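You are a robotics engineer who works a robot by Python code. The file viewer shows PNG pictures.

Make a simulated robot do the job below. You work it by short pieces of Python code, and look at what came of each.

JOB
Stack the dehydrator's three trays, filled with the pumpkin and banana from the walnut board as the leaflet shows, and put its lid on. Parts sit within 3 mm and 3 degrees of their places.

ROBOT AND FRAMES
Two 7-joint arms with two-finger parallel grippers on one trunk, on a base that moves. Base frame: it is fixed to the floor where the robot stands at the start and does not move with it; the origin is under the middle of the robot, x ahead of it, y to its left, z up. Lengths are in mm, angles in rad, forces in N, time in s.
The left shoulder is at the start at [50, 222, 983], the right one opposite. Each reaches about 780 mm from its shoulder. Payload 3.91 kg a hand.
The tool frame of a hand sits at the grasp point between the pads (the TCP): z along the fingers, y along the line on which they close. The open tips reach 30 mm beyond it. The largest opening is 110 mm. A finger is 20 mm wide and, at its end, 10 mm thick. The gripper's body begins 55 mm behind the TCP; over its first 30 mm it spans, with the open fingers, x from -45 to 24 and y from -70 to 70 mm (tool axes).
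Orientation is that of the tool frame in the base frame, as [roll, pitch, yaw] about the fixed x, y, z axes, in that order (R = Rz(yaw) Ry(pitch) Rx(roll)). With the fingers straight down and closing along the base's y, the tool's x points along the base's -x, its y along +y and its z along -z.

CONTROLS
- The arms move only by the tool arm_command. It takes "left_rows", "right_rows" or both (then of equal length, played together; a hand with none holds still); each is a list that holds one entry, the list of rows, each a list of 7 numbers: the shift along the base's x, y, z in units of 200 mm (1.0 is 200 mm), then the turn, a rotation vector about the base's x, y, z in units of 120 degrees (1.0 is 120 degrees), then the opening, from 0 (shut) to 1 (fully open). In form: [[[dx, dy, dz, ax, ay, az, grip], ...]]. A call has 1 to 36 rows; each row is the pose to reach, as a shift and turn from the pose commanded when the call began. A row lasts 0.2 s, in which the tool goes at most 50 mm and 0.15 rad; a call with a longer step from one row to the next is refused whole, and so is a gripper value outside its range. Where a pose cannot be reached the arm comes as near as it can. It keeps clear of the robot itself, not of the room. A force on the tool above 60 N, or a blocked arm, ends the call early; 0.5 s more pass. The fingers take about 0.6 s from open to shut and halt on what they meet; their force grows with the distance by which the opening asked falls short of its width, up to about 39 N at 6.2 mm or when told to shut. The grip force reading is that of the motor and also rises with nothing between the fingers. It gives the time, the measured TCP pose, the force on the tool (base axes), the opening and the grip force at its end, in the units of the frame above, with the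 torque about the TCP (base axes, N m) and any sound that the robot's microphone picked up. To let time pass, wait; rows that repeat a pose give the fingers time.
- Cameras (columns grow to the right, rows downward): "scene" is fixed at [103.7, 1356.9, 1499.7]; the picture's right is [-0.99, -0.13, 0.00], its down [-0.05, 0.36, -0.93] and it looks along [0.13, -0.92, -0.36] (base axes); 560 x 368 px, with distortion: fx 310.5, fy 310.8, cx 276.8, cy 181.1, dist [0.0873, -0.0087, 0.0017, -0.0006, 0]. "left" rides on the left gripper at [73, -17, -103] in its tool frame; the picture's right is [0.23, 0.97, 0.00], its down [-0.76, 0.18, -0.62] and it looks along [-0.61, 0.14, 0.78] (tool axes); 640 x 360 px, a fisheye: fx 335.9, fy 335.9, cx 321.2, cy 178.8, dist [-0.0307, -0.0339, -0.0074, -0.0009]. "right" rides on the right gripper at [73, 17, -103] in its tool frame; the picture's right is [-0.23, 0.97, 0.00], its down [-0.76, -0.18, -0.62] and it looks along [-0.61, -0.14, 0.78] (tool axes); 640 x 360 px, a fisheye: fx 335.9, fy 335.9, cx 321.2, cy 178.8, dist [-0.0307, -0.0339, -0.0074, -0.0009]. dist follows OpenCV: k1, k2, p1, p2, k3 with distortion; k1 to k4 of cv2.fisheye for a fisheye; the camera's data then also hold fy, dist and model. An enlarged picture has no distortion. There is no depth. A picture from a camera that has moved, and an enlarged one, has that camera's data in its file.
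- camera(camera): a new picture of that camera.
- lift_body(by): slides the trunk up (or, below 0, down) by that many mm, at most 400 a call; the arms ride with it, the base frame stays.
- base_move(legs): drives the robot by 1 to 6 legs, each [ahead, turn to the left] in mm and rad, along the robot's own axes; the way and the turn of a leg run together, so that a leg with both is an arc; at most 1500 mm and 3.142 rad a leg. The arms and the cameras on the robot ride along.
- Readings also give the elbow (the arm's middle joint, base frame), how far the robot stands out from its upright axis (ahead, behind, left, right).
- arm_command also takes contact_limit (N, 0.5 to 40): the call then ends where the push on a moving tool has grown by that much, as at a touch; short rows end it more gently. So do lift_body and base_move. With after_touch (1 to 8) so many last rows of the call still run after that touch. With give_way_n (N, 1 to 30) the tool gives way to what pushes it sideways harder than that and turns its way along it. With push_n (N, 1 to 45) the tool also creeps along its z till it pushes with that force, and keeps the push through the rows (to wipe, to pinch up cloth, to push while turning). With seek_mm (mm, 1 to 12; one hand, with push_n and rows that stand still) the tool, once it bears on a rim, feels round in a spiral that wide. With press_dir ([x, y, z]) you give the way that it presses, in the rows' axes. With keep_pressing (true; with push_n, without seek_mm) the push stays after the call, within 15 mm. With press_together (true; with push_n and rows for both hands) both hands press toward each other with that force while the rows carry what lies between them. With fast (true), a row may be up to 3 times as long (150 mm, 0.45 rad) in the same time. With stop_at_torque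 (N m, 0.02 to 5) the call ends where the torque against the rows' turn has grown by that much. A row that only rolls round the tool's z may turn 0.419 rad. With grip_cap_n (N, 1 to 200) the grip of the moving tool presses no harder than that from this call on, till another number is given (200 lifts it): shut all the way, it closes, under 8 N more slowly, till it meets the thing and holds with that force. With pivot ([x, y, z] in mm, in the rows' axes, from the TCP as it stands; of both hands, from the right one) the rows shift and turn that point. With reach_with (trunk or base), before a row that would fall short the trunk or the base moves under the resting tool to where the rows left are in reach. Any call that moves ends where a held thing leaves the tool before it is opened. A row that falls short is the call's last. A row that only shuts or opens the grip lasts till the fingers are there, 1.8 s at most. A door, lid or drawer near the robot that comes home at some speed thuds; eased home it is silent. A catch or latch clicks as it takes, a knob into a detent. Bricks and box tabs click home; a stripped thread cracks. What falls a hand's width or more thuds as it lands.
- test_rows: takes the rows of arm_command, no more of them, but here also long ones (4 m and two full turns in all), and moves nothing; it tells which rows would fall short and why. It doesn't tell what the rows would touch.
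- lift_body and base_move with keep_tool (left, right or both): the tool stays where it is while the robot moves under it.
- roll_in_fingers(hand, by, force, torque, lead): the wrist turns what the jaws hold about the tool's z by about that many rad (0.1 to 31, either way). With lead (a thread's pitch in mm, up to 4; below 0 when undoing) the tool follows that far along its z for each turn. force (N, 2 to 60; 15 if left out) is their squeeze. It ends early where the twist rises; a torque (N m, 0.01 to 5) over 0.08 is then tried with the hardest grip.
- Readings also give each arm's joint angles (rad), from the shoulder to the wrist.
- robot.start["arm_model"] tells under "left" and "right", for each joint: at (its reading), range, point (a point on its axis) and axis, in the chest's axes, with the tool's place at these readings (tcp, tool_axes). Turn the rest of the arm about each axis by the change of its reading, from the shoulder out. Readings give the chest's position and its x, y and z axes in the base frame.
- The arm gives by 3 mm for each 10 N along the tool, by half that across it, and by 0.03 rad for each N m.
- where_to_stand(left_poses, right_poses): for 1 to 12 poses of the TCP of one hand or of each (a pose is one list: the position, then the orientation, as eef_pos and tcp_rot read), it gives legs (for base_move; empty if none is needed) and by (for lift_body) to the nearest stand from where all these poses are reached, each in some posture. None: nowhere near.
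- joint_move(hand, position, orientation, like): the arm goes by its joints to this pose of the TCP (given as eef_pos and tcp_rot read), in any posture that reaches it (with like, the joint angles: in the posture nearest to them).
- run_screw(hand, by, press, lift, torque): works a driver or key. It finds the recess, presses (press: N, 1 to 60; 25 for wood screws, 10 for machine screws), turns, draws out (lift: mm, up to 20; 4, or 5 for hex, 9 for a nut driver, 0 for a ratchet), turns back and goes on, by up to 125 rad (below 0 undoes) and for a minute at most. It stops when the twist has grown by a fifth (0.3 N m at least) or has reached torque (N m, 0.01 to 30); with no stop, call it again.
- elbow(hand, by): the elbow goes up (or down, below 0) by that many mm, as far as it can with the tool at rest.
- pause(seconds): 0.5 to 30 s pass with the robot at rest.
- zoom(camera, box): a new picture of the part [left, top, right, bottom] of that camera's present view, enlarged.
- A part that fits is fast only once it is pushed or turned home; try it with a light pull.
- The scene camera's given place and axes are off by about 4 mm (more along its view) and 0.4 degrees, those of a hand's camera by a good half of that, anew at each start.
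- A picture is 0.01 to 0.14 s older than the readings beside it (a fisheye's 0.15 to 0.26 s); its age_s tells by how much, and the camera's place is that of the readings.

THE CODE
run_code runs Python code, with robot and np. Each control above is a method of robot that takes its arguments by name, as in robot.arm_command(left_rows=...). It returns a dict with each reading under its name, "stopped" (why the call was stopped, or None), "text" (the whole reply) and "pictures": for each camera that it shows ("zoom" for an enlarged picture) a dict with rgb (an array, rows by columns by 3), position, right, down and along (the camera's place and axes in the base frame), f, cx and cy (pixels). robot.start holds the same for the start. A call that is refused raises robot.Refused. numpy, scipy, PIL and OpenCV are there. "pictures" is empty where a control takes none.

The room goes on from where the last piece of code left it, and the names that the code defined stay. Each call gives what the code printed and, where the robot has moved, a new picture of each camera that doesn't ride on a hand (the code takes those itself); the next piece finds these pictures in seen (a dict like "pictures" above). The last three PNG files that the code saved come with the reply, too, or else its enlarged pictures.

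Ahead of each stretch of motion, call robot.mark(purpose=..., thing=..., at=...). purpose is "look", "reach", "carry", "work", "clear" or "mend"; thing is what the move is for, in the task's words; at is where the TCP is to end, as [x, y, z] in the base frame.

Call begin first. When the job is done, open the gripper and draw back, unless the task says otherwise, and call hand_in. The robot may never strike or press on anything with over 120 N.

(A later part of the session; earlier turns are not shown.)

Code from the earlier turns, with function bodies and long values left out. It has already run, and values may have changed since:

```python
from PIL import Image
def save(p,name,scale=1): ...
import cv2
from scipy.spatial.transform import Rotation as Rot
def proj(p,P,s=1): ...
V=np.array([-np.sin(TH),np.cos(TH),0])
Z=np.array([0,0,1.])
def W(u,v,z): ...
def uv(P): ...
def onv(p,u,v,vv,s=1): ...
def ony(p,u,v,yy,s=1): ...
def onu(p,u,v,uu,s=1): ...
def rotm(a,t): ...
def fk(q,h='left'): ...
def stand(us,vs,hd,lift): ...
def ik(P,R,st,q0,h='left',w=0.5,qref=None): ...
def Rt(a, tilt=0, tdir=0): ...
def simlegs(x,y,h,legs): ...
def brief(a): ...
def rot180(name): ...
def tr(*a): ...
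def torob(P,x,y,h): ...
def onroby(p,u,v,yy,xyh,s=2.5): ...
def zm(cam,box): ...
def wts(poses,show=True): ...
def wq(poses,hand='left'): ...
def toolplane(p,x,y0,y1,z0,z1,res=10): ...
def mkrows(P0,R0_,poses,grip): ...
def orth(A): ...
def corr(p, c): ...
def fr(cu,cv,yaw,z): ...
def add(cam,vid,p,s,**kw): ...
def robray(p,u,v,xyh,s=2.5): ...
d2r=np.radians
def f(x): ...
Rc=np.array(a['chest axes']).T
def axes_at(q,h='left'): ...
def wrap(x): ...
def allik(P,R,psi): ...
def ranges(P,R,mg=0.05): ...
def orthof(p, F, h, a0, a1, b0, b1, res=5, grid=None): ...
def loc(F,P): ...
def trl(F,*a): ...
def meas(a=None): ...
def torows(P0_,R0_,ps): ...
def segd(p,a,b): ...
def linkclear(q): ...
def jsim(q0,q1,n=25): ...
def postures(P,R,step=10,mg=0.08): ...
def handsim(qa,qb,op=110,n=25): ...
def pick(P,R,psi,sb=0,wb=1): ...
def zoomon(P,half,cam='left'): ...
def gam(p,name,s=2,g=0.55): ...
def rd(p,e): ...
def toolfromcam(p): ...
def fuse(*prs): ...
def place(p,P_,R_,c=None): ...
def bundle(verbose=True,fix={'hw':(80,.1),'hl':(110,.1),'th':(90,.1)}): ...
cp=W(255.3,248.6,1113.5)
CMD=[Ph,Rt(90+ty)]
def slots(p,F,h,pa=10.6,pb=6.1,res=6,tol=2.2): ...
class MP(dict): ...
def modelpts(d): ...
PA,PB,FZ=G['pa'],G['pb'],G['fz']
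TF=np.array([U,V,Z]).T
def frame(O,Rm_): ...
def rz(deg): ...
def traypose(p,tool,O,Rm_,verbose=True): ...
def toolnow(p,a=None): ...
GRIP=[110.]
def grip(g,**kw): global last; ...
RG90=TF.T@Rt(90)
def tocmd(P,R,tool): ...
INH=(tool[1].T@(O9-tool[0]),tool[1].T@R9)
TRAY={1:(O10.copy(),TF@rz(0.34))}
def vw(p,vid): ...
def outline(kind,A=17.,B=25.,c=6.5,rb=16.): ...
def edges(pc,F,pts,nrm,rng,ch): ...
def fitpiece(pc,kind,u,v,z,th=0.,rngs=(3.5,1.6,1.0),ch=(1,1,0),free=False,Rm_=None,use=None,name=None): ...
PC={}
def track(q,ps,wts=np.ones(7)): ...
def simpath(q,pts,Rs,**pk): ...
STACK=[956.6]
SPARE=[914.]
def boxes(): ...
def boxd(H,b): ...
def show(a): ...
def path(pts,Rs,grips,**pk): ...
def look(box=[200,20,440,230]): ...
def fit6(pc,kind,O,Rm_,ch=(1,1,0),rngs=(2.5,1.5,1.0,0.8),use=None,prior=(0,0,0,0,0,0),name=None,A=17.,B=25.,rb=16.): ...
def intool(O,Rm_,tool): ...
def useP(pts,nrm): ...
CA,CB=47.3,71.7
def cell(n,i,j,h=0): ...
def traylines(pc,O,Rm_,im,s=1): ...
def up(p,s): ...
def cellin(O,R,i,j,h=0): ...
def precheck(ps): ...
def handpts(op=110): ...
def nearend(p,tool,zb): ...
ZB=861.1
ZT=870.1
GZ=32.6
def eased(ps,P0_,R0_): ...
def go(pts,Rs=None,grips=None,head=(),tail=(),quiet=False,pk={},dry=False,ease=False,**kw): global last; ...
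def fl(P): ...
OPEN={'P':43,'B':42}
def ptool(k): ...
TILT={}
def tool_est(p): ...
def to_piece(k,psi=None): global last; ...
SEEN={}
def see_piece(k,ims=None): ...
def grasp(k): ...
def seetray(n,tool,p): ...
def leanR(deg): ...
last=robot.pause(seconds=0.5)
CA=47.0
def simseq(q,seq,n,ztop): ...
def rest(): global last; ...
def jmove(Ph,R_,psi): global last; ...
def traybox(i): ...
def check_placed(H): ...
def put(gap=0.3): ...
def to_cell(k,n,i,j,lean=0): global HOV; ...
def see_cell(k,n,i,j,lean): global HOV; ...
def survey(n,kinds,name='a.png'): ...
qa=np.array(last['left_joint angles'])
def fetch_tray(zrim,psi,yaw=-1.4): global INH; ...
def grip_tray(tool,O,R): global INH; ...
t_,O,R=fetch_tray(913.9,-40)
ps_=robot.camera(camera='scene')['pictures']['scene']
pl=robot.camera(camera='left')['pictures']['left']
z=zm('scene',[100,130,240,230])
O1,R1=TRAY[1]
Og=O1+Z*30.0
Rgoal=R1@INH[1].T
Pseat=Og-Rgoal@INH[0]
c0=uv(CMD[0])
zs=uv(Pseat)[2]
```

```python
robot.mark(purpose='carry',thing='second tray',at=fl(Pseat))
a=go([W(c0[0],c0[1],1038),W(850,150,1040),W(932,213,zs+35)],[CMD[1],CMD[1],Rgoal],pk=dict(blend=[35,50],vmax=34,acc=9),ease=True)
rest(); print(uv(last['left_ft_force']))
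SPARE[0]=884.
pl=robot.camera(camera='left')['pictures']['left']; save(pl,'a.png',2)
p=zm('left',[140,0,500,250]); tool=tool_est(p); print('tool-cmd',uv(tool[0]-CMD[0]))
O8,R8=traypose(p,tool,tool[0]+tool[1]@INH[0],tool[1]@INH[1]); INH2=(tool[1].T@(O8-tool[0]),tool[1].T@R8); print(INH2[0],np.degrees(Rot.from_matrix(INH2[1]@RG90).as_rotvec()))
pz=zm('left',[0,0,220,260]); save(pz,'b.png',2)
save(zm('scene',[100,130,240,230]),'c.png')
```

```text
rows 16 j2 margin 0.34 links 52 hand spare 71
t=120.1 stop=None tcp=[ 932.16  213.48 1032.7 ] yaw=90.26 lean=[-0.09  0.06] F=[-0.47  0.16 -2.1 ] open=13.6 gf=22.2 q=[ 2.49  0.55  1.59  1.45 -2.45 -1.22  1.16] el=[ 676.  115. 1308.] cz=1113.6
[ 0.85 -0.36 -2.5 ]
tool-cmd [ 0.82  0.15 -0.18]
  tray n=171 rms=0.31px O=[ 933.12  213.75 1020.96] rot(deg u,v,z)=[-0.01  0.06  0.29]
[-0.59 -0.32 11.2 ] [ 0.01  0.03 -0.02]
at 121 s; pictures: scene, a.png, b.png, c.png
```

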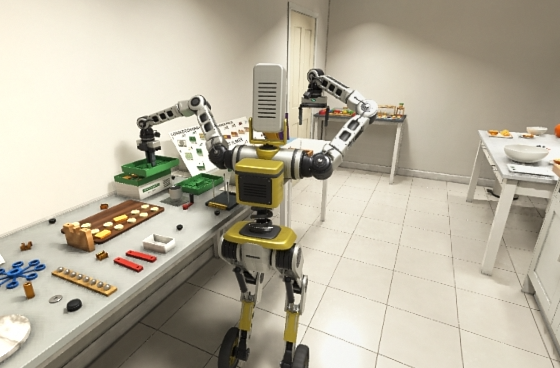

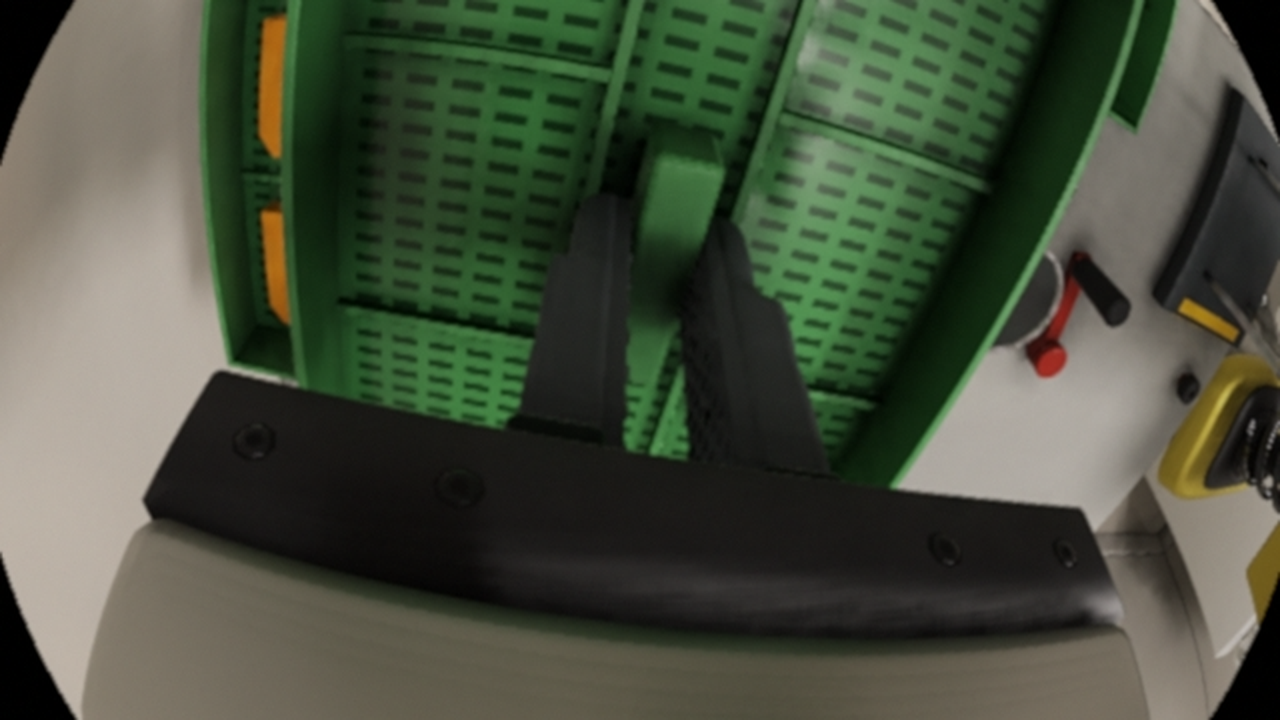

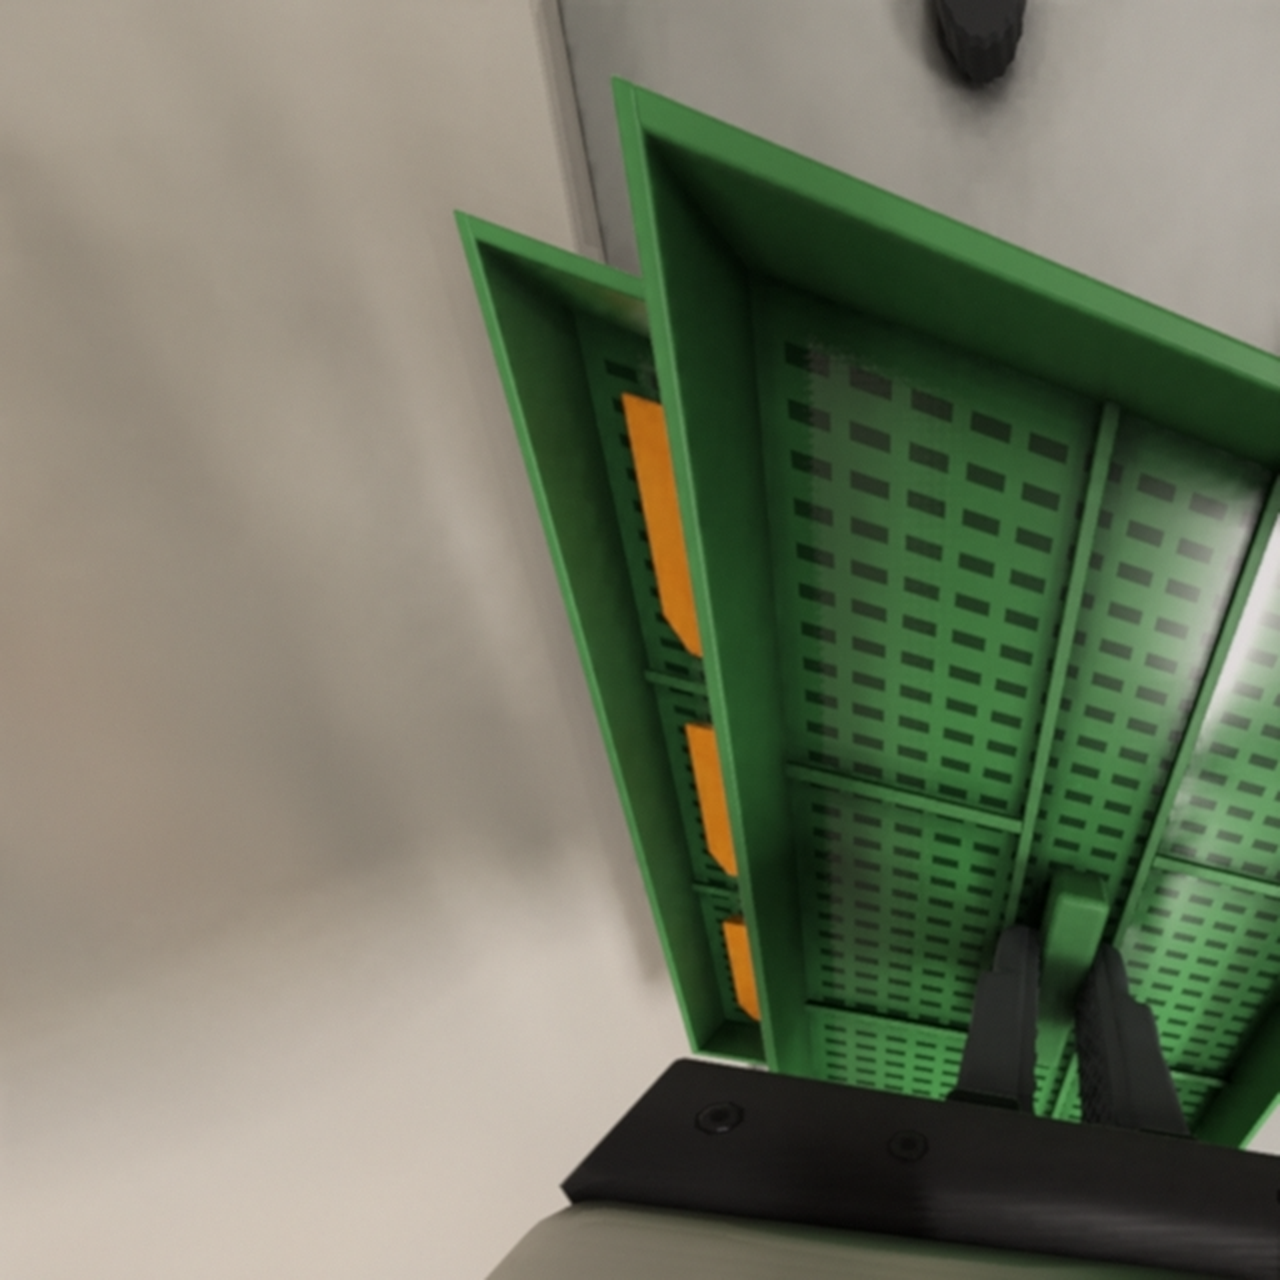

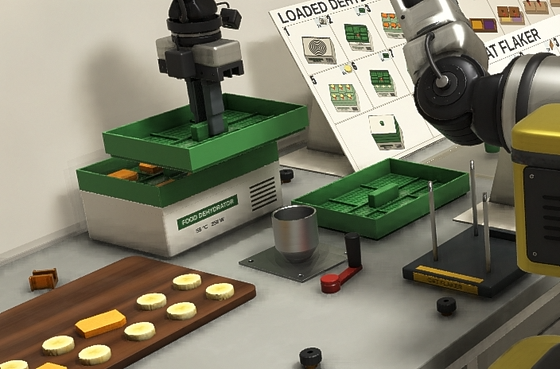

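```python
pz=zm('left',[70,0,200,200]); pc=place(pz,*tool)
def rimfit(pc,O,R,verbose=True):
    F=frame(O,R)
    bs=np.arange(-104,104,4.); pts=np.c_[np.full(len(bs),80.),bs]; nrm=np.tile([1.,0],(len(bs),1))
    rgb=np.asarray(pc['rgb']).astype(np.float32); q=dict(pc); sc=(rgb[...,1]-rgb[...,0]); q['rgb']=np.dstack([sc]*3)
    off,st=edges(q,F,pts,nrm,3,(1,0,0)); ok=st>0.3*st.max(); k=np.polyfit(bs[ok],off[ok],1)
    out=dict(da=k[1],yaw=-np.degrees(k[0]),sd=np.std(off[ok]-np.polyval(k,bs[ok])),n=ok.sum())
    for s_ in (-1,1):
        as_=np.arange(62,78,1.); pts=np.c_[as_,np.full(len(as_),110.*s_)]; nrm=np.tile([0,1.*s_],(len(as_),1))
        off,st=edges(q,F,pts,nrm,3,(1,0,0)); ok=st>max(0.3*st.max(),0.3)
        out['db%+d'%s_]=(round(float(np.median(off[ok])*s_),2),round(float(np.std(off[ok])),2),int(ok.sum())) if ok.any() else None
    if verbose: print(out)
    return out
rimfit(pc,*TRAY[1]); rimfit(pc,O8,R8)
i1=orthof(pc,frame(*TRAY[1]),0,55,95,-120,120,6,grid=10); i2=orthof(pc,frame(O8,R8),0,55,95,-120,120,6,grid=10)
for im in (i1,i2):
    for b_ in (-110,110): cv2.drawMarker(im,(int((120-b_)*6),int((95-80)*6)),(255,0,0),cv2.MARKER_CROSS,30,1)
Image.fromarray(np.r_[i1,i2]).save('a.png')
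```

```text
{'da': np.float64(-0.07449027975343414), 'yaw': np.float64(0.09644382042268487), 'sd': np.float64(0.0373023134180935), 'n': np.int64(37), 'db-1': None, 'db+1': (0.45, 0.05, 16)}
{'da': np.float64(0.10549030574198677), 'yaw': np.float64(0.0017357502182841565), 'sd': np.float64(0.023517825699468295), 'n': np.int64(17), 'db-1': None, 'db+1': None}
at 121 s; pictures: a.png
```

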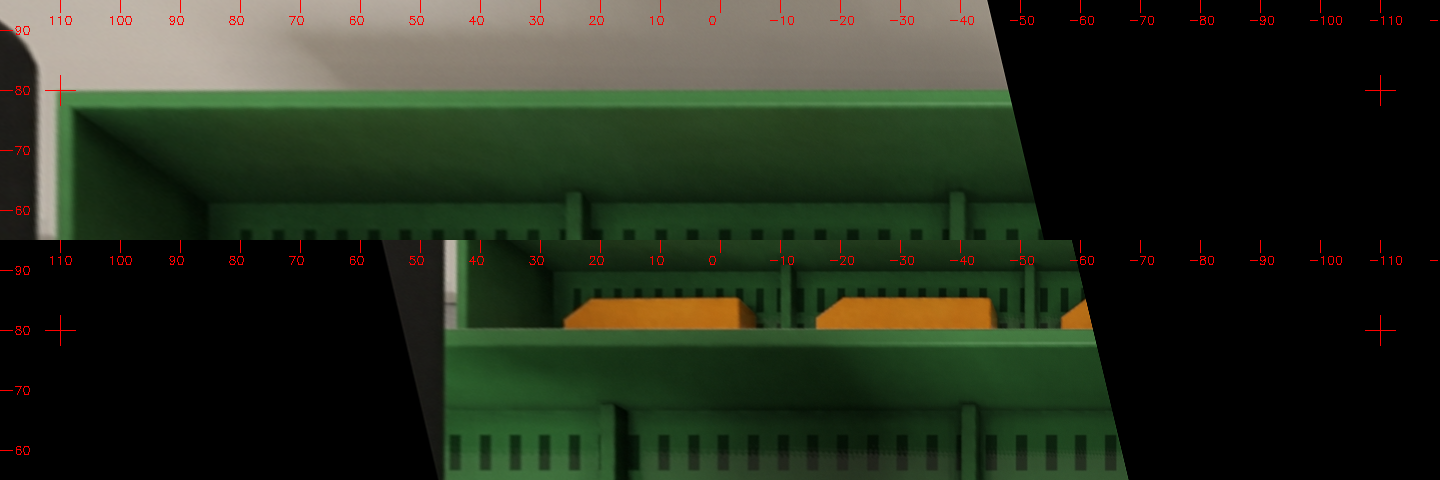

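```python
pz2=zm('left',[40,0,220,200]); pc=place(pz2,*tool)
r1=rimfit(pc,*TRAY[1]); r2=rimfit(pc,O8,R8)
i1=orthof(pc,frame(*TRAY[1]),0,55,95,-120,120,6,grid=10); i2=orthof(pc,frame(O8,R8),0,55,95,-120,120,6,grid=10)
for im in (i1,i2):
    for b_ in (-110,110): cv2.drawMarker(im,(int((120-b_)*6),int((95-80)*6)),(255,0,0),cv2.MARKER_CROSS,30,1)
Image.fromarray(np.r_[i1,i2]).save('a.png')
pz3=zm('left',[0,0,220,260]); pc=place(pz3,*tool); r1=rimfit(pc,*TRAY[1]); r2=rimfit(pc,O8,R8)
```

```text
{'da': np.float64(-0.08837914023960186), 'yaw': np.float64(0.10336659306095197), 'sd': np.float64(0.037640972982581206), 'n': np.int64(44), 'db-1': None, 'db+1': (0.35, 0.07, 16)}
{'da': np.float64(0.10565933661837495), 'yaw': np.float64(-0.002159600426598148), 'sd': np.float64(0.0212629498456571), 'n': np.int64(21), 'db-1': None, 'db+1': None}
{'da': np.float64(-0.11088107231281139), 'yaw': np.float64(0.09135137730784715), 'sd': np.float64(0.07851036710319909), 'n': np.int64(52), 'db-1': (-0.3, 0.0, 16), 'db+1': (0.3, 0.34, 16)}
{'da': np.float64(0.04371737131637121), 'yaw': np.float64(0.05174290424945239), 'sd': np.float64(0.06011158847559462), 'n': np.int64(26), 'db-1': (-0.3, 0.0, 16), 'db+1': None}
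at 121 s; pictures: a.png
```

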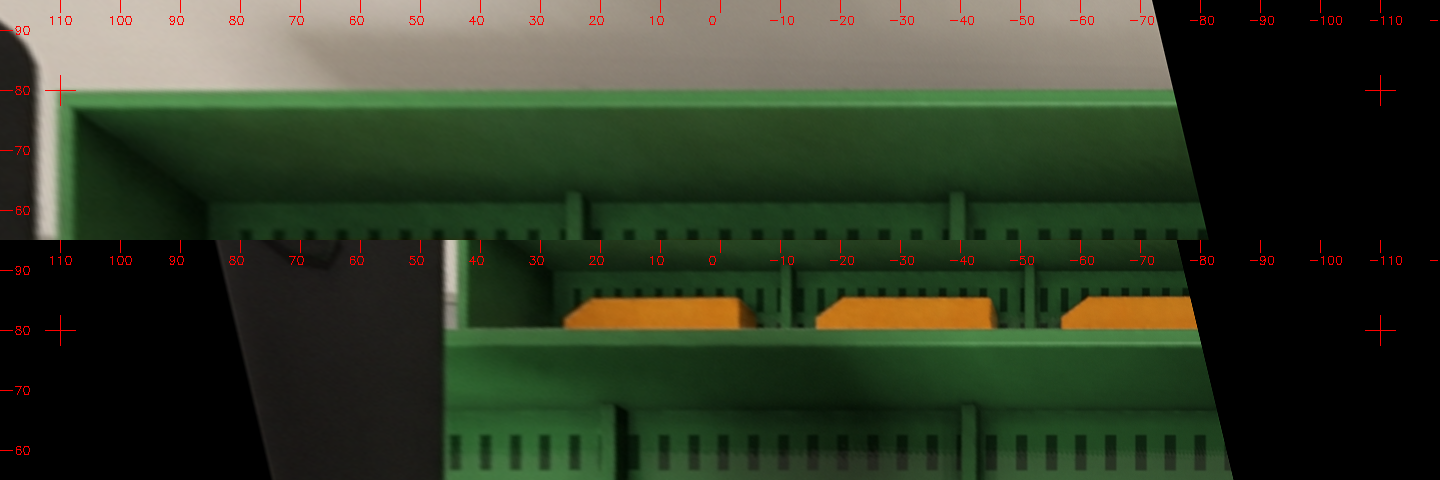

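```python
INH=INH2
Rtray=TRAY[1][1]@rz(0.04); Ogoal=TRAY[1][0]+Rtray@np.array([-0.15,0.1,30.0])
Rreal=Rtray@INH[1].T; Preal=Ogoal-Rreal@INH[0]; Pc,Rcm=tocmd(Preal,Rreal,tool); print(uv(Pc))
a=go([Pc+Z*34,Pc+Z*12],[Rcm,Rcm],pk=dict(blend=16,vmax=20,acc=8),ease=True); assert not a['stopped']
a=go([Pc-Z*2.5],[Rcm],pk=dict(vmax=3,acc=3),contact_limit=4)
save(zm('scene',[112,145,182,200]),'a.png',2)
p=zm('left',[140,0,500,250]); t2=fuse(toolfromcam(p),meas()); O9,R9=traypose(p,t2,t2[0]+t2[1]@INH[0],t2[1]@INH[1]); print(t2[1].T@(O9-t2[0]),np.degrees(Rot.from_matrix(t2[1].T@R9@RG90).as_rotvec()))
```

```text
[1000.52  212.65  997.48]
  rows 9 j5 margin 0.40 links 85 hand wall 56
t=122.6 stop=None tcp=[ 999.36  213.21 1008.3 ] yaw=90.26 lean=[-0.09 -0.06] F=[ 0.09 -0.29 -1.7 ] open=13.6 gf=22.1 q=[ 2.39  0.8   1.63  1.06 -2.41 -1.33  1.26] el=[ 727.  136. 1255.] cz=1113.6
  rows 6 j5 margin 0.46 links 85 hand wall 56
t=124.5 stop=stopped in row 6 (left hand): the force on the tool changed by as much as was asked; the commanded pose now lies on the row's line, as far along as the tool got tcp=[1001.83  212.74  997.3 ] yaw=90.26 lean=[-0.09 -0.06] F=[ 0.34 -0.73 -1.3 ] open=13.6 gf=22.2 q=[ 2.37  0.81  1.65  1.06 -2.39 -1.31  1.25] el=[ 728.  137. 1250.] cz=1113.6
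  tray n=164 rms=0.25px O=[1002.43  212.79  986.09] rot(deg u,v,z)=[-0.11  0.03  0.27]
[-0.6  -0.32 11.19] [ 0.01  0.07 -0.01]
at 124 s; pictures: scene, a.png
```

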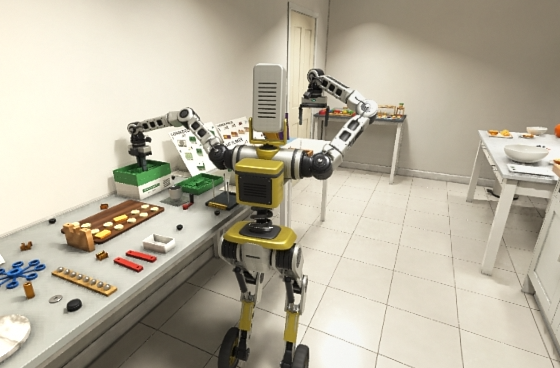

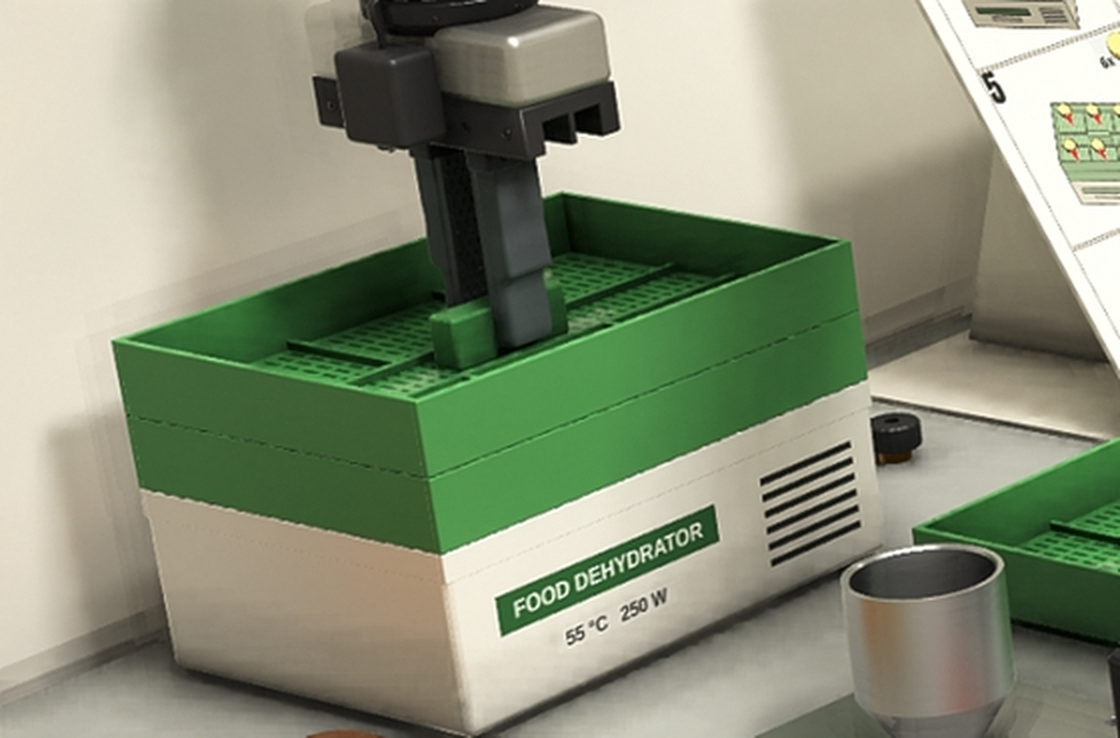

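```python
CMD[:]=[Pc.copy(),Rcm.copy()]
robot.mark(purpose='clear',thing='second tray',at=fl(Pc+Z*40))
a=grip(24)
p=zm('left',[140,0,500,250]); t2=tool_est(p); O9,R9=traypose(p,t2,Ogoal,Rtray); print('tool-cmd',uv(t2[0]-CMD[0]))
TRAY[2]=(W(1001.8,213.3,986.1),TF@rz(0.3)); STACK[0]=986.3
q0=np.array(last['left_joint angles'])
def psiof(q):
    p,R,pts=fk(q); P=cp+Rc@p; Rw=Rc@R; best=None
    for ps in np.arange(-130,10,2.):
        for s_,w_,qq,el in allik(P,Rw,d2r(ps)):
            d=np.abs(qq-q).max()
            if best is None or d<best[0]: best=(d,ps)
    return best
print(psiof(q0))
for seq in ([('B2',(-1,-1),0),('B1',(-1,0),0),('B4',(1,-1),3)],[('B1',(-1,-1),0),('B2',(1,-1),3),('B4',(-1,0),0)]):
    print(seq); simseq(q0,seq,2,986.3)
```

```text
t=125.2 stop=None tcp=[1000.34  212.79  997.6 ] yaw=90.26 lean=[ 0.03 -0.06] F=[ 0.63 -0.32  0.3 ] open=23.6 gf=0.0 q=[ 2.37  0.81  1.65  1.07 -2.39 -1.31  1.25] el=[ 729.  137. 1248.] cz=1113.6
  tray n=155 rms=0.23px O=[1001.63  213.19  986.11] rot(deg u,v,z)=[-0.08  0.01  0.32]
tool-cmd [0.02 0.19 0.15]
(np.float64(0.004059326753262038), np.float64(-42.0))
[('B2', (-1, -1), 0), ('B1', (-1, 0), 0), ('B4', (1, -1), 3)]
   B2 (-1, -1) [ 2.29  0.57  1.76  1.32 -2.35 -1.22  1.3 ] {'margin': 'j1:0.07', 'clear': 85, 'elz': 1269, 'step': np.float64(0.05)}
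   B1 (-1, 0) [ 2.42  0.65  1.65  1.38 -2.4  -1.18  1.16] {'margin': 'j1:-0.06', 'clear': 85, 'elz': 1272, 'step': np.float64(0.06)}
   B4 (1, -1) [ 2.19  0.92  1.83  0.66 -2.39 -1.39  1.51] {'margin': 'j1:-0.11', 'clear': 85, 'elz': 1207, 'step': np.float64(0.11)}
[('B1', (-1, -1), 0), ('B2', (1, -1), 3), ('B4', (-1, 0), 0)]
   B1 (-1, -1) [ 2.31  0.57  1.77  1.32 -2.37 -1.21  1.31] {'margin': 'j1:-0.08', 'clear': 85, 'elz': 1271, 'step': np.float64(0.06)}
   B2 (1, -1) [ 2.19  0.92  1.83  0.66 -2.41 -1.39  1.51] {'margin': 'j1:0.05', 'clear': 85, 'elz': 1205, 'step': np.float64(0.12)}
   B4 (-1, 0) [ 2.43  0.65  1.66  1.38 -2.42 -1.17  1.17] {'margin': 'j1:-0.13', 'clear': 85, 'elz': 1208, 'step': np.float64(0.11)}
at 125 s; pictures: scene, 313_zoom.png
```

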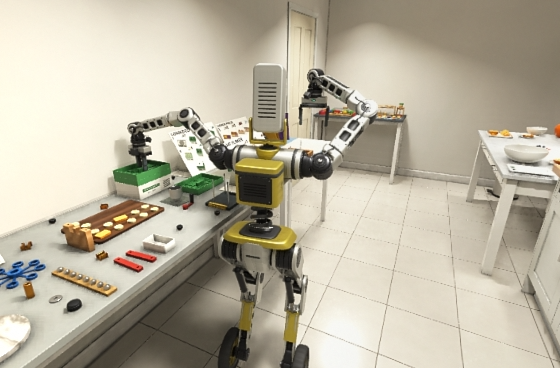

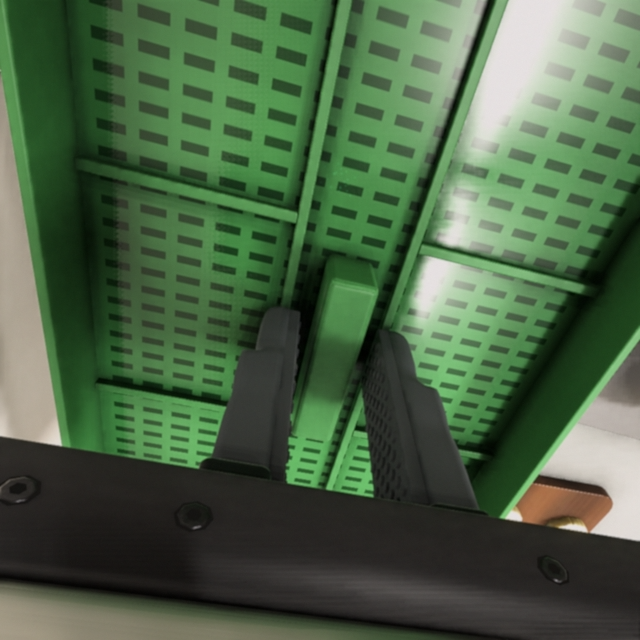

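```python
import io, contextlib
def trip(q,P,Rl,k,cellij,lean,ztop):
    """from pose (P,Rl) [or from hover over the piece if P is None] to piece k and on to the cell"""
    i,j=cellij; u_,v_,t_=PC[k]; R_=ptool(k); zt=ztop+50; c=uv(cell(1,i,j)); Rc_=leanR(lean)@Rt(90); g=uv(W(u_,v_,ZB+2.5)-R_[:,2]*30); c=uv(W(c[0],c[1],ztop-25.3)-Rc_[:,2]*GZ)
    pts=([P,np.r_[P[:2],zt]] if P is not None else [])+[W(g[0],g[1],zt),W(*g),W(g[0],g[1],zt),W(c[0],c[1],zt),W(*c)]
    Rs=([Rl,Rl] if P is not None else [])+[R_,R_,R_,Rc_,Rc_]
    q,inf=simpath(q,pts,Rs,blend=10); return q,W(*c),Rc_,inf
def hoverq(k,psi,ztop):
    u_,v_,t_=PC[k]; R_=ptool(k); g=uv(W(u_,v_,ZB+2.5)-R_[:,2]*30); return pick(W(g[0],g[1],ztop+50),R_,psi)
def reach(P,R):
    sh=W(482.5,234,1113.5); return np.linalg.norm(P-R[:,2]*190-sh)
for zt_ in (986.3,1016.3):
    for i,j in ((1,-1),(1,0),(1,1)):
        c=uv(cell(1,i,j)); print(zt_,i,j,[ (l,round(reach(W(c[0],c[1],zt_-25.3)-(leanR(l)@Rt(90))[:,2]*GZ,leanR(l)@Rt(90))),round(reach(W(c[0],c[1],zt_+45),leanR(l)@Rt(90)))) for l in (0,2,3,4,5,6)])
for k in ('B9','B10','B8','P8'):
    u_,v_,_=PC[k]; print(k,[(t,round(reach(W(u_,v_,ZB+2.5)-Rt(90,t,42)[:,2]*30,Rt(90,t,42))),round(reach(W(u_,v_,1036)-Rt(90,t,42)[:,2]*30*np.array([1,1,0]),Rt(90,t,42)))) for t in (0,4,6,8,10,12)])
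for k in ('B1','B4'):
  for psi in (-52,-60,-70,-80):
    q,P,Rl,inf=trip(hoverq(k,psi,1016.3),None,None,k,(-1,-1),0,1016.3); print(k,psi,q,inf)
```

```text
986.3 1 -1 [(0, 578, 584), (2, 571, 578), (3, 567, 574), (4, 563, 571), (5, 559, 568), (6, 555, 565)]
986.3 1 0 [(0, 571, 577), (2, 563, 570), (3, 559, 567), (4, 556, 564), (5, 552, 560), (6, 548, 557)]
986.3 1 1 [(0, 573, 578), (2, 565, 572), (3, 561, 569), (4, 557, 565), (5, 553, 562), (6, 549, 559)]
1016.3 1 -1 [(0, 583, 590), (2, 575, 584), (3, 571, 581), (4, 568, 578), (5, 564, 574), (6, 560, 571)]
1016.3 1 0 [(0, 575, 583), (2, 568, 577), (3, 564, 573), (4, 560, 570), (5, 556, 567), (6, 552, 564)]
1016.3 1 1 [(0, 577, 585), (2, 569, 578), (3, 565, 575), (4, 562, 572), (5, 558, 568), (6, 554, 565)]
B9 [(0, 560, 570), (4, 545, 555), (6, 537, 547), (8, 529, 540), (10, 522, 532), (12, 514, 525)]
B10 [(0, 604, 614), (4, 589, 599), (6, 581, 591), (8, 574, 583), (10, 566, 576), (12, 559, 568)]
B8 [(0, 523, 534), (4, 508, 519), (6, 500, 512), (8, 493, 504), (10, 485, 496), (12, 478, 489)]
P8 [(0, 494, 506), (4, 479, 491), (6, 472, 484), (8, 464, 476), (10, 457, 469), (12, 450, 461)]
B1 -52 [ 2.07  0.53  1.54  1.29 -2.05 -1.47  1.18] {'margin': 'j1:0.36', 'clear': 60, 'elz': 1233, 'step': np.float64(0.06)}
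B1 -60 [ 2.    0.54  1.49  1.29 -1.96 -1.54  1.15] {'margin': 'j4:0.38', 'clear': 47, 'elz': 1216, 'step': np.float64(0.06)}
B1 -70 [ 1.9   0.55  1.43  1.29 -1.85 -1.62  1.12] {'margin': 'j6:0.32', 'clear': 31, 'elz': 1195, 'step': np.float64(0.06)}
B1 -80 [ 1.8   0.56  1.36  1.29 -1.74 -1.7   1.1 ] {'margin': 'j6:0.23', 'clear': 17, 'elz': 1173, 'step': np.float64(0.06)}
B4 -52 [ 2.1   0.53  1.56  1.29 -2.08 -1.45  1.19] {'margin': 'j1:0.24', 'clear': 63, 'elz': 1237, 'step': np.float64(0.05)}
B4 -60 [ 2.02  0.54  1.51  1.29 -1.99 -1.52  1.16] {'margin': 'j1:0.39', 'clear': 51, 'elz': 1221, 'step': np.float64(0.05)}
B4 -70 [ 1.93  0.54  1.45  1.29 -1.88 -1.59  1.13] {'margin': 'j6:0.34', 'clear': 35, 'elz': 1201, 'step': np.float64(0.05)}
B4 -80 [ 1.83  0.56  1.39  1.29 -1.77 -1.67  1.11] {'margin': 'j6:0.26', 'clear': 22, 'elz': 1180, 'step': np.float64(0.05)}
at 125 s; pictures: none, as the robot has not moved
```

```python
save(zm('scene',[162,122,228,180]),'a.png',2)
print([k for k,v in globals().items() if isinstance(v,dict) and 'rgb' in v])
```

```text
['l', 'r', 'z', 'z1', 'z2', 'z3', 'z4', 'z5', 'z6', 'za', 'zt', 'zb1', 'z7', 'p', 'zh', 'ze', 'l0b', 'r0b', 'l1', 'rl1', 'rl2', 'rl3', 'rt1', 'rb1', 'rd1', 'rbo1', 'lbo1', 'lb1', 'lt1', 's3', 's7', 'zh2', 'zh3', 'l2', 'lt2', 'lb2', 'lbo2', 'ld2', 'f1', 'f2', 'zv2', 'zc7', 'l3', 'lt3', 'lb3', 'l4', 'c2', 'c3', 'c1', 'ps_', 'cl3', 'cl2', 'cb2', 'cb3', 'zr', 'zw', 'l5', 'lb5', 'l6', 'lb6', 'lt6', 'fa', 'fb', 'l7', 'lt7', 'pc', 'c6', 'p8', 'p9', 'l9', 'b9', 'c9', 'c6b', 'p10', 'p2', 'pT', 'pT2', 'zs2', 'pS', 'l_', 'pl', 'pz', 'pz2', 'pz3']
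at 125 s; pictures: a.png
```

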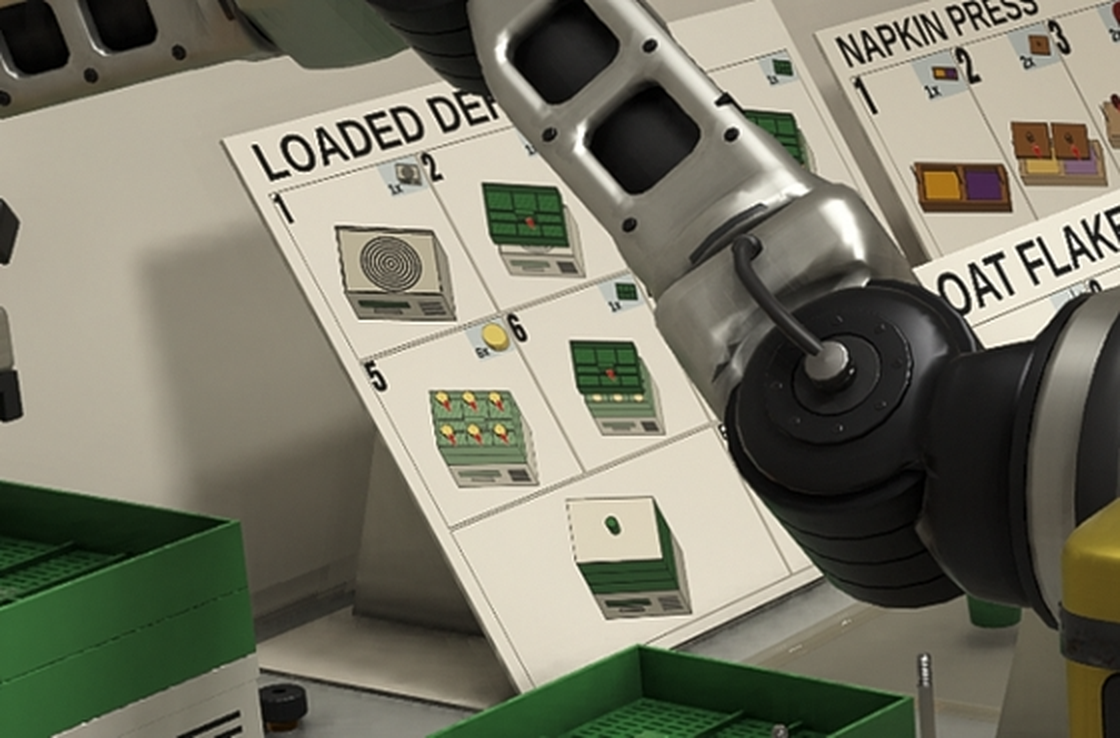

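```python
ims=[]
for n in ['rl1','rl2','rl3','z7','zc7','z1','z2','z3','z4']:
    im=Image.fromarray(np.asarray(globals()[n]['rgb']).astype(np.uint8)); print(n,im.size); im.thumbnail((480,360)); c=Image.new('RGB',(480,360)); c.paste(im,(0,0)); ims.append(np.array(c))
Image.fromarray(np.concatenate([np.concatenate(ims[i:i+3],1) for i in (0,3,6)],0)).save('a.png')
```

```text
rl1 (640, 640)
rl2 (640, 640)
rl3 (640, 640)
z7 (560, 369)
zc7 (560, 369)
z1 (560, 369)
z2 (560, 369)
z3 (560, 369)
z4 (560, 369)
at 125 s; pictures: a.png
```

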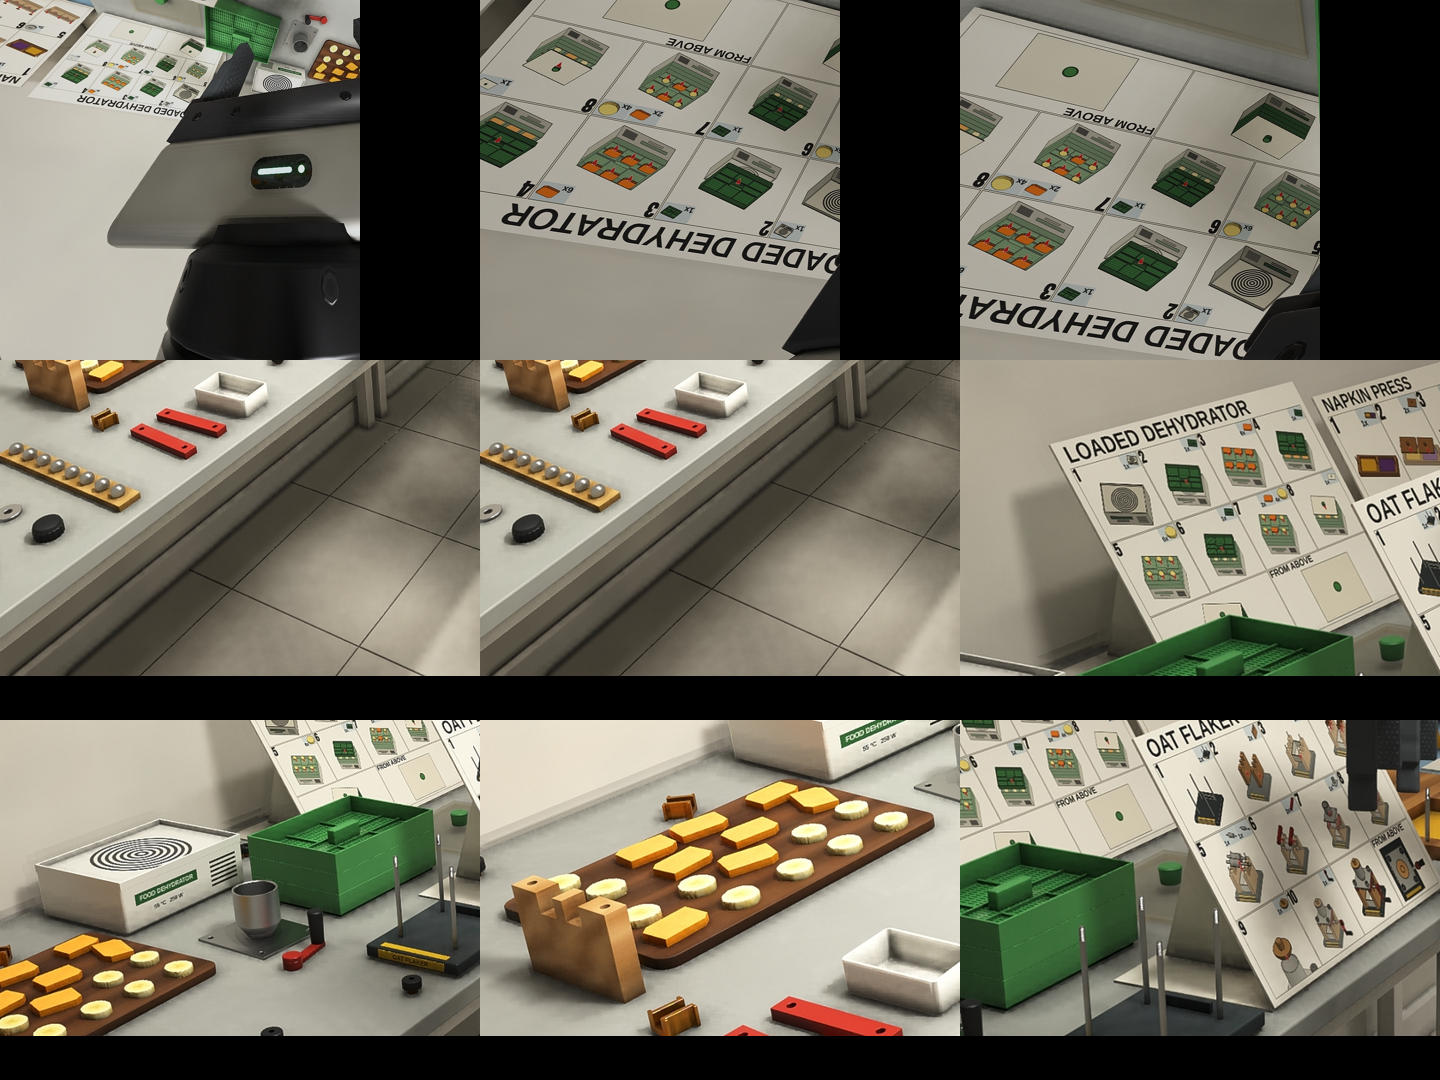

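```python
to_piece('B2')
rest()
see_piece('B2')
pB=zoomon([W(PC['B2'][0]+a_,PC['B2'][1]+b_,ZT) for a_ in (-30,30) for b_ in (-35,35)],4); toolB=tool_est(pB)
save(pB,'a.png',1.5); Image.fromarray(SEEN['B2'][4]).save('b.png')
```

```text
rows 14 j1 margin 0.15 links 85 hand wall 56
t=128.2 stop=None tcp=[818.05 386.05 937.8 ] yaw=90.26 lean=[-0.09  0.06] F=[-0.29 -0.09 -0.8 ] open=41.9 gf=0.1 q=[ 2.61  0.76  1.25  1.92 -2.16 -0.94  0.39] el=[ 713.  173. 1292.] cz=1112.7
  tool-cmd [-0.46 -0.49 -0.24]
  B2 at 818.62 384.97 0.00 {'n': 36, 'of': 48, 'rms': 0.23, 'grow': array([0.18, 0.  ])}
  tool-cmd [-0.49 -0.54 -0.21]
  B2 at 818.50 385.28 0.00 {'n': 35, 'of': 48, 'rms': 0.22, 'grow': array([0.31, 0.  ])}
at 129 s; pictures: scene, a.png, b.png
```

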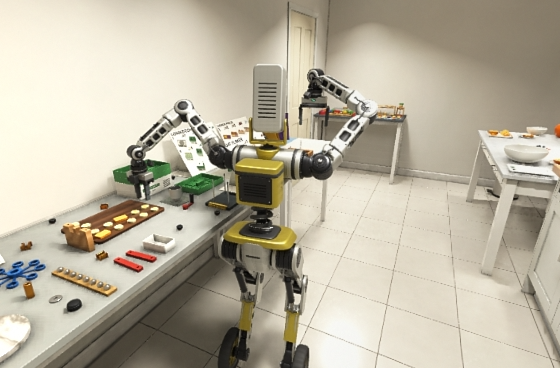

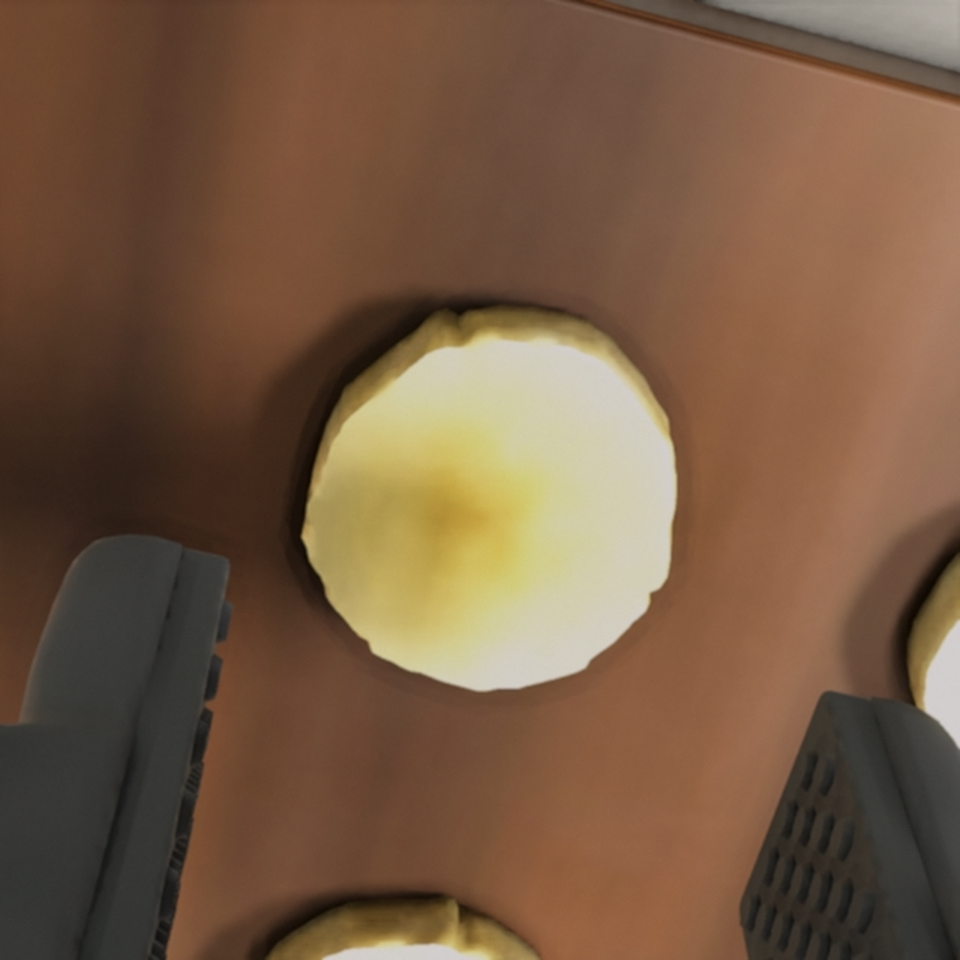

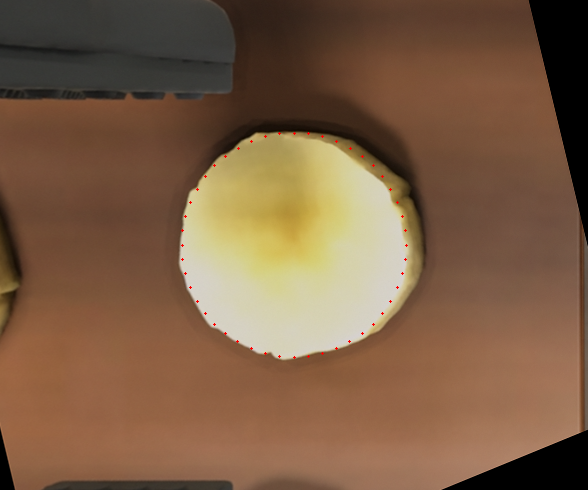

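```python
pS_=robot.camera(camera='scene')['pictures']['scene']
q=proj(pS_,np.array([W(*PC[k][:2],ZT) for k in ('B3','B5','P7','B4')])); print(q)
c=q.mean(0); z=zm('scene',[c[0]-16,c[1]-10,c[0]+16,c[1]+11]); save(z,'a.png',2)
# ruler of heights at the nearest edges
im=np.array(Image.open('a.png'))
for k,r_ in (('B3',16.3),('B5',16.3),('B4',16.3)):
    C=W(*PC[k][:2],ZB); d=np.array(z['position'])-C; d[2]=0; d/=np.linalg.norm(d)
    a_=proj(z,np.array([C+d*r_,C+d*r_+Z*10]),2); print(k,a_, 'px per mm',np.linalg.norm(a_[0]-a_[1])/10)
C=W(*PC['P7'][:2],ZB); a_=proj(z,np.array([C+V*25,C+V*25+Z*10]),2); print('P7',a_)
```

```text
[[142.2  212.3 ]
 [130.24 218.06]
 [118.91 216.05]
 [133.54 209.8 ]]
B3 [[918.29 408.02]
 [907.21 343.13]] px per mm 6.583449323489712
B5 [[555.8  591.  ]
 [543.33 524.2 ]] px per mm 6.795717360374357
B4 [[652.36 323.9 ]
 [640.79 259.9 ]] px per mm 6.504438074481546
P7 [[ 43.29 550.53]
 [ 29.54 484.15]]
at 129 s; pictures: a.png
```

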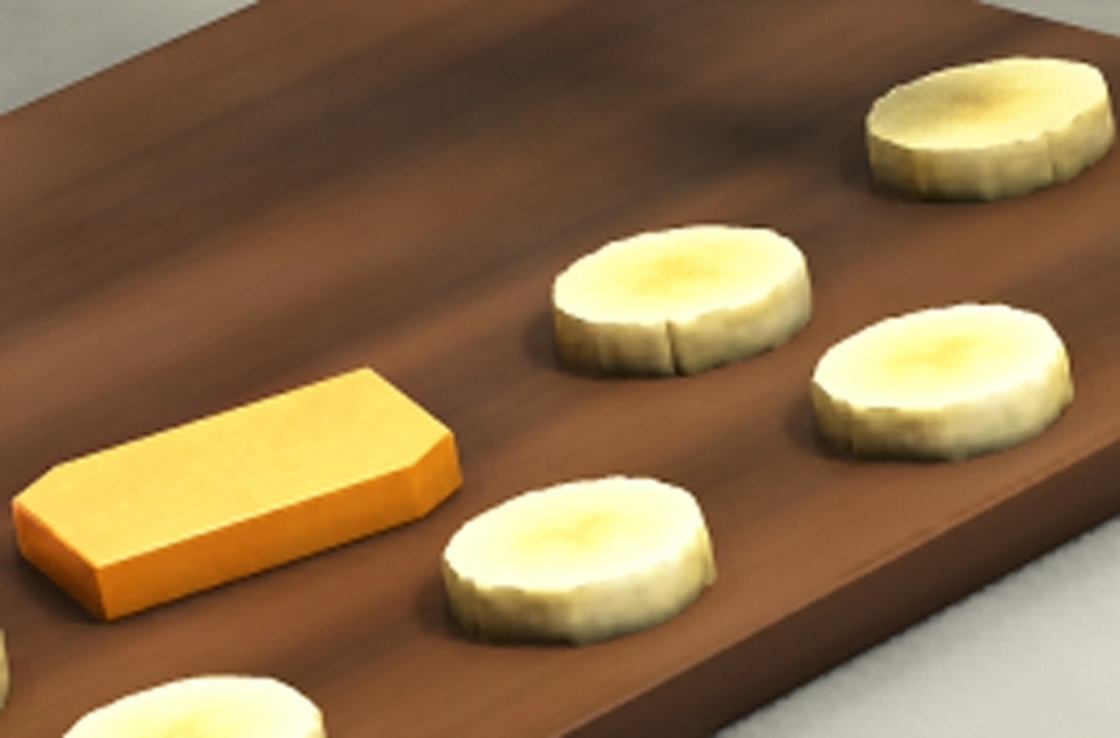

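```python
THB=8.0; ZTB=869.6
see_piece('B2')
def grasp(k,cap=None):
    pu,pv,pt,tool,_=SEEN[k]; R_=Rt(90+pt) if k not in TILT else ptool(k); cap=cap or (4 if k[0]=='B' else 5)
    Pg,Rg=tocmd(W(pu,pv,ZB+GZ),R_,tool)
    a=go([Pg+Z*14,Pg],[Rg,Rg],[OPEN[k[0]]]*2,tail=[0],pk=dict(vmax=20 if CMD[0][2]<960 else 34,acc=10),grip_cap_n=cap)
    assert not a['stopped'] and 29<a['left_opening']<36, a['left_opening']
    return a['left_opening']
grasp('B2')
p2=zm('left',[260,70,400,190]); save(p2,'a.png',1.5); tg=tool_est(p2)
```

```text
tool-cmd [-0.49 -0.54 -0.21]
  B2 at 818.39 385.85 0.00 {'n': 36, 'of': 48, 'rms': 0.23, 'grow': array([0.3, 0. ])}
  rows 6 j1 margin 0.33 links 85 hand hopper 50
t=130.9 stop=None tcp=[818.24 386.11 894.3 ] yaw=89.80 lean=[-0.15 -0.29] F=[0.41 0.03 0.1 ] open=32.4 gf=2.5 q=[ 2.62  0.85  1.33  1.91 -2.09 -0.83  0.34] el=[ 730.  187. 1271.] cz=1112.7
at 131 s; pictures: scene, a.png
```

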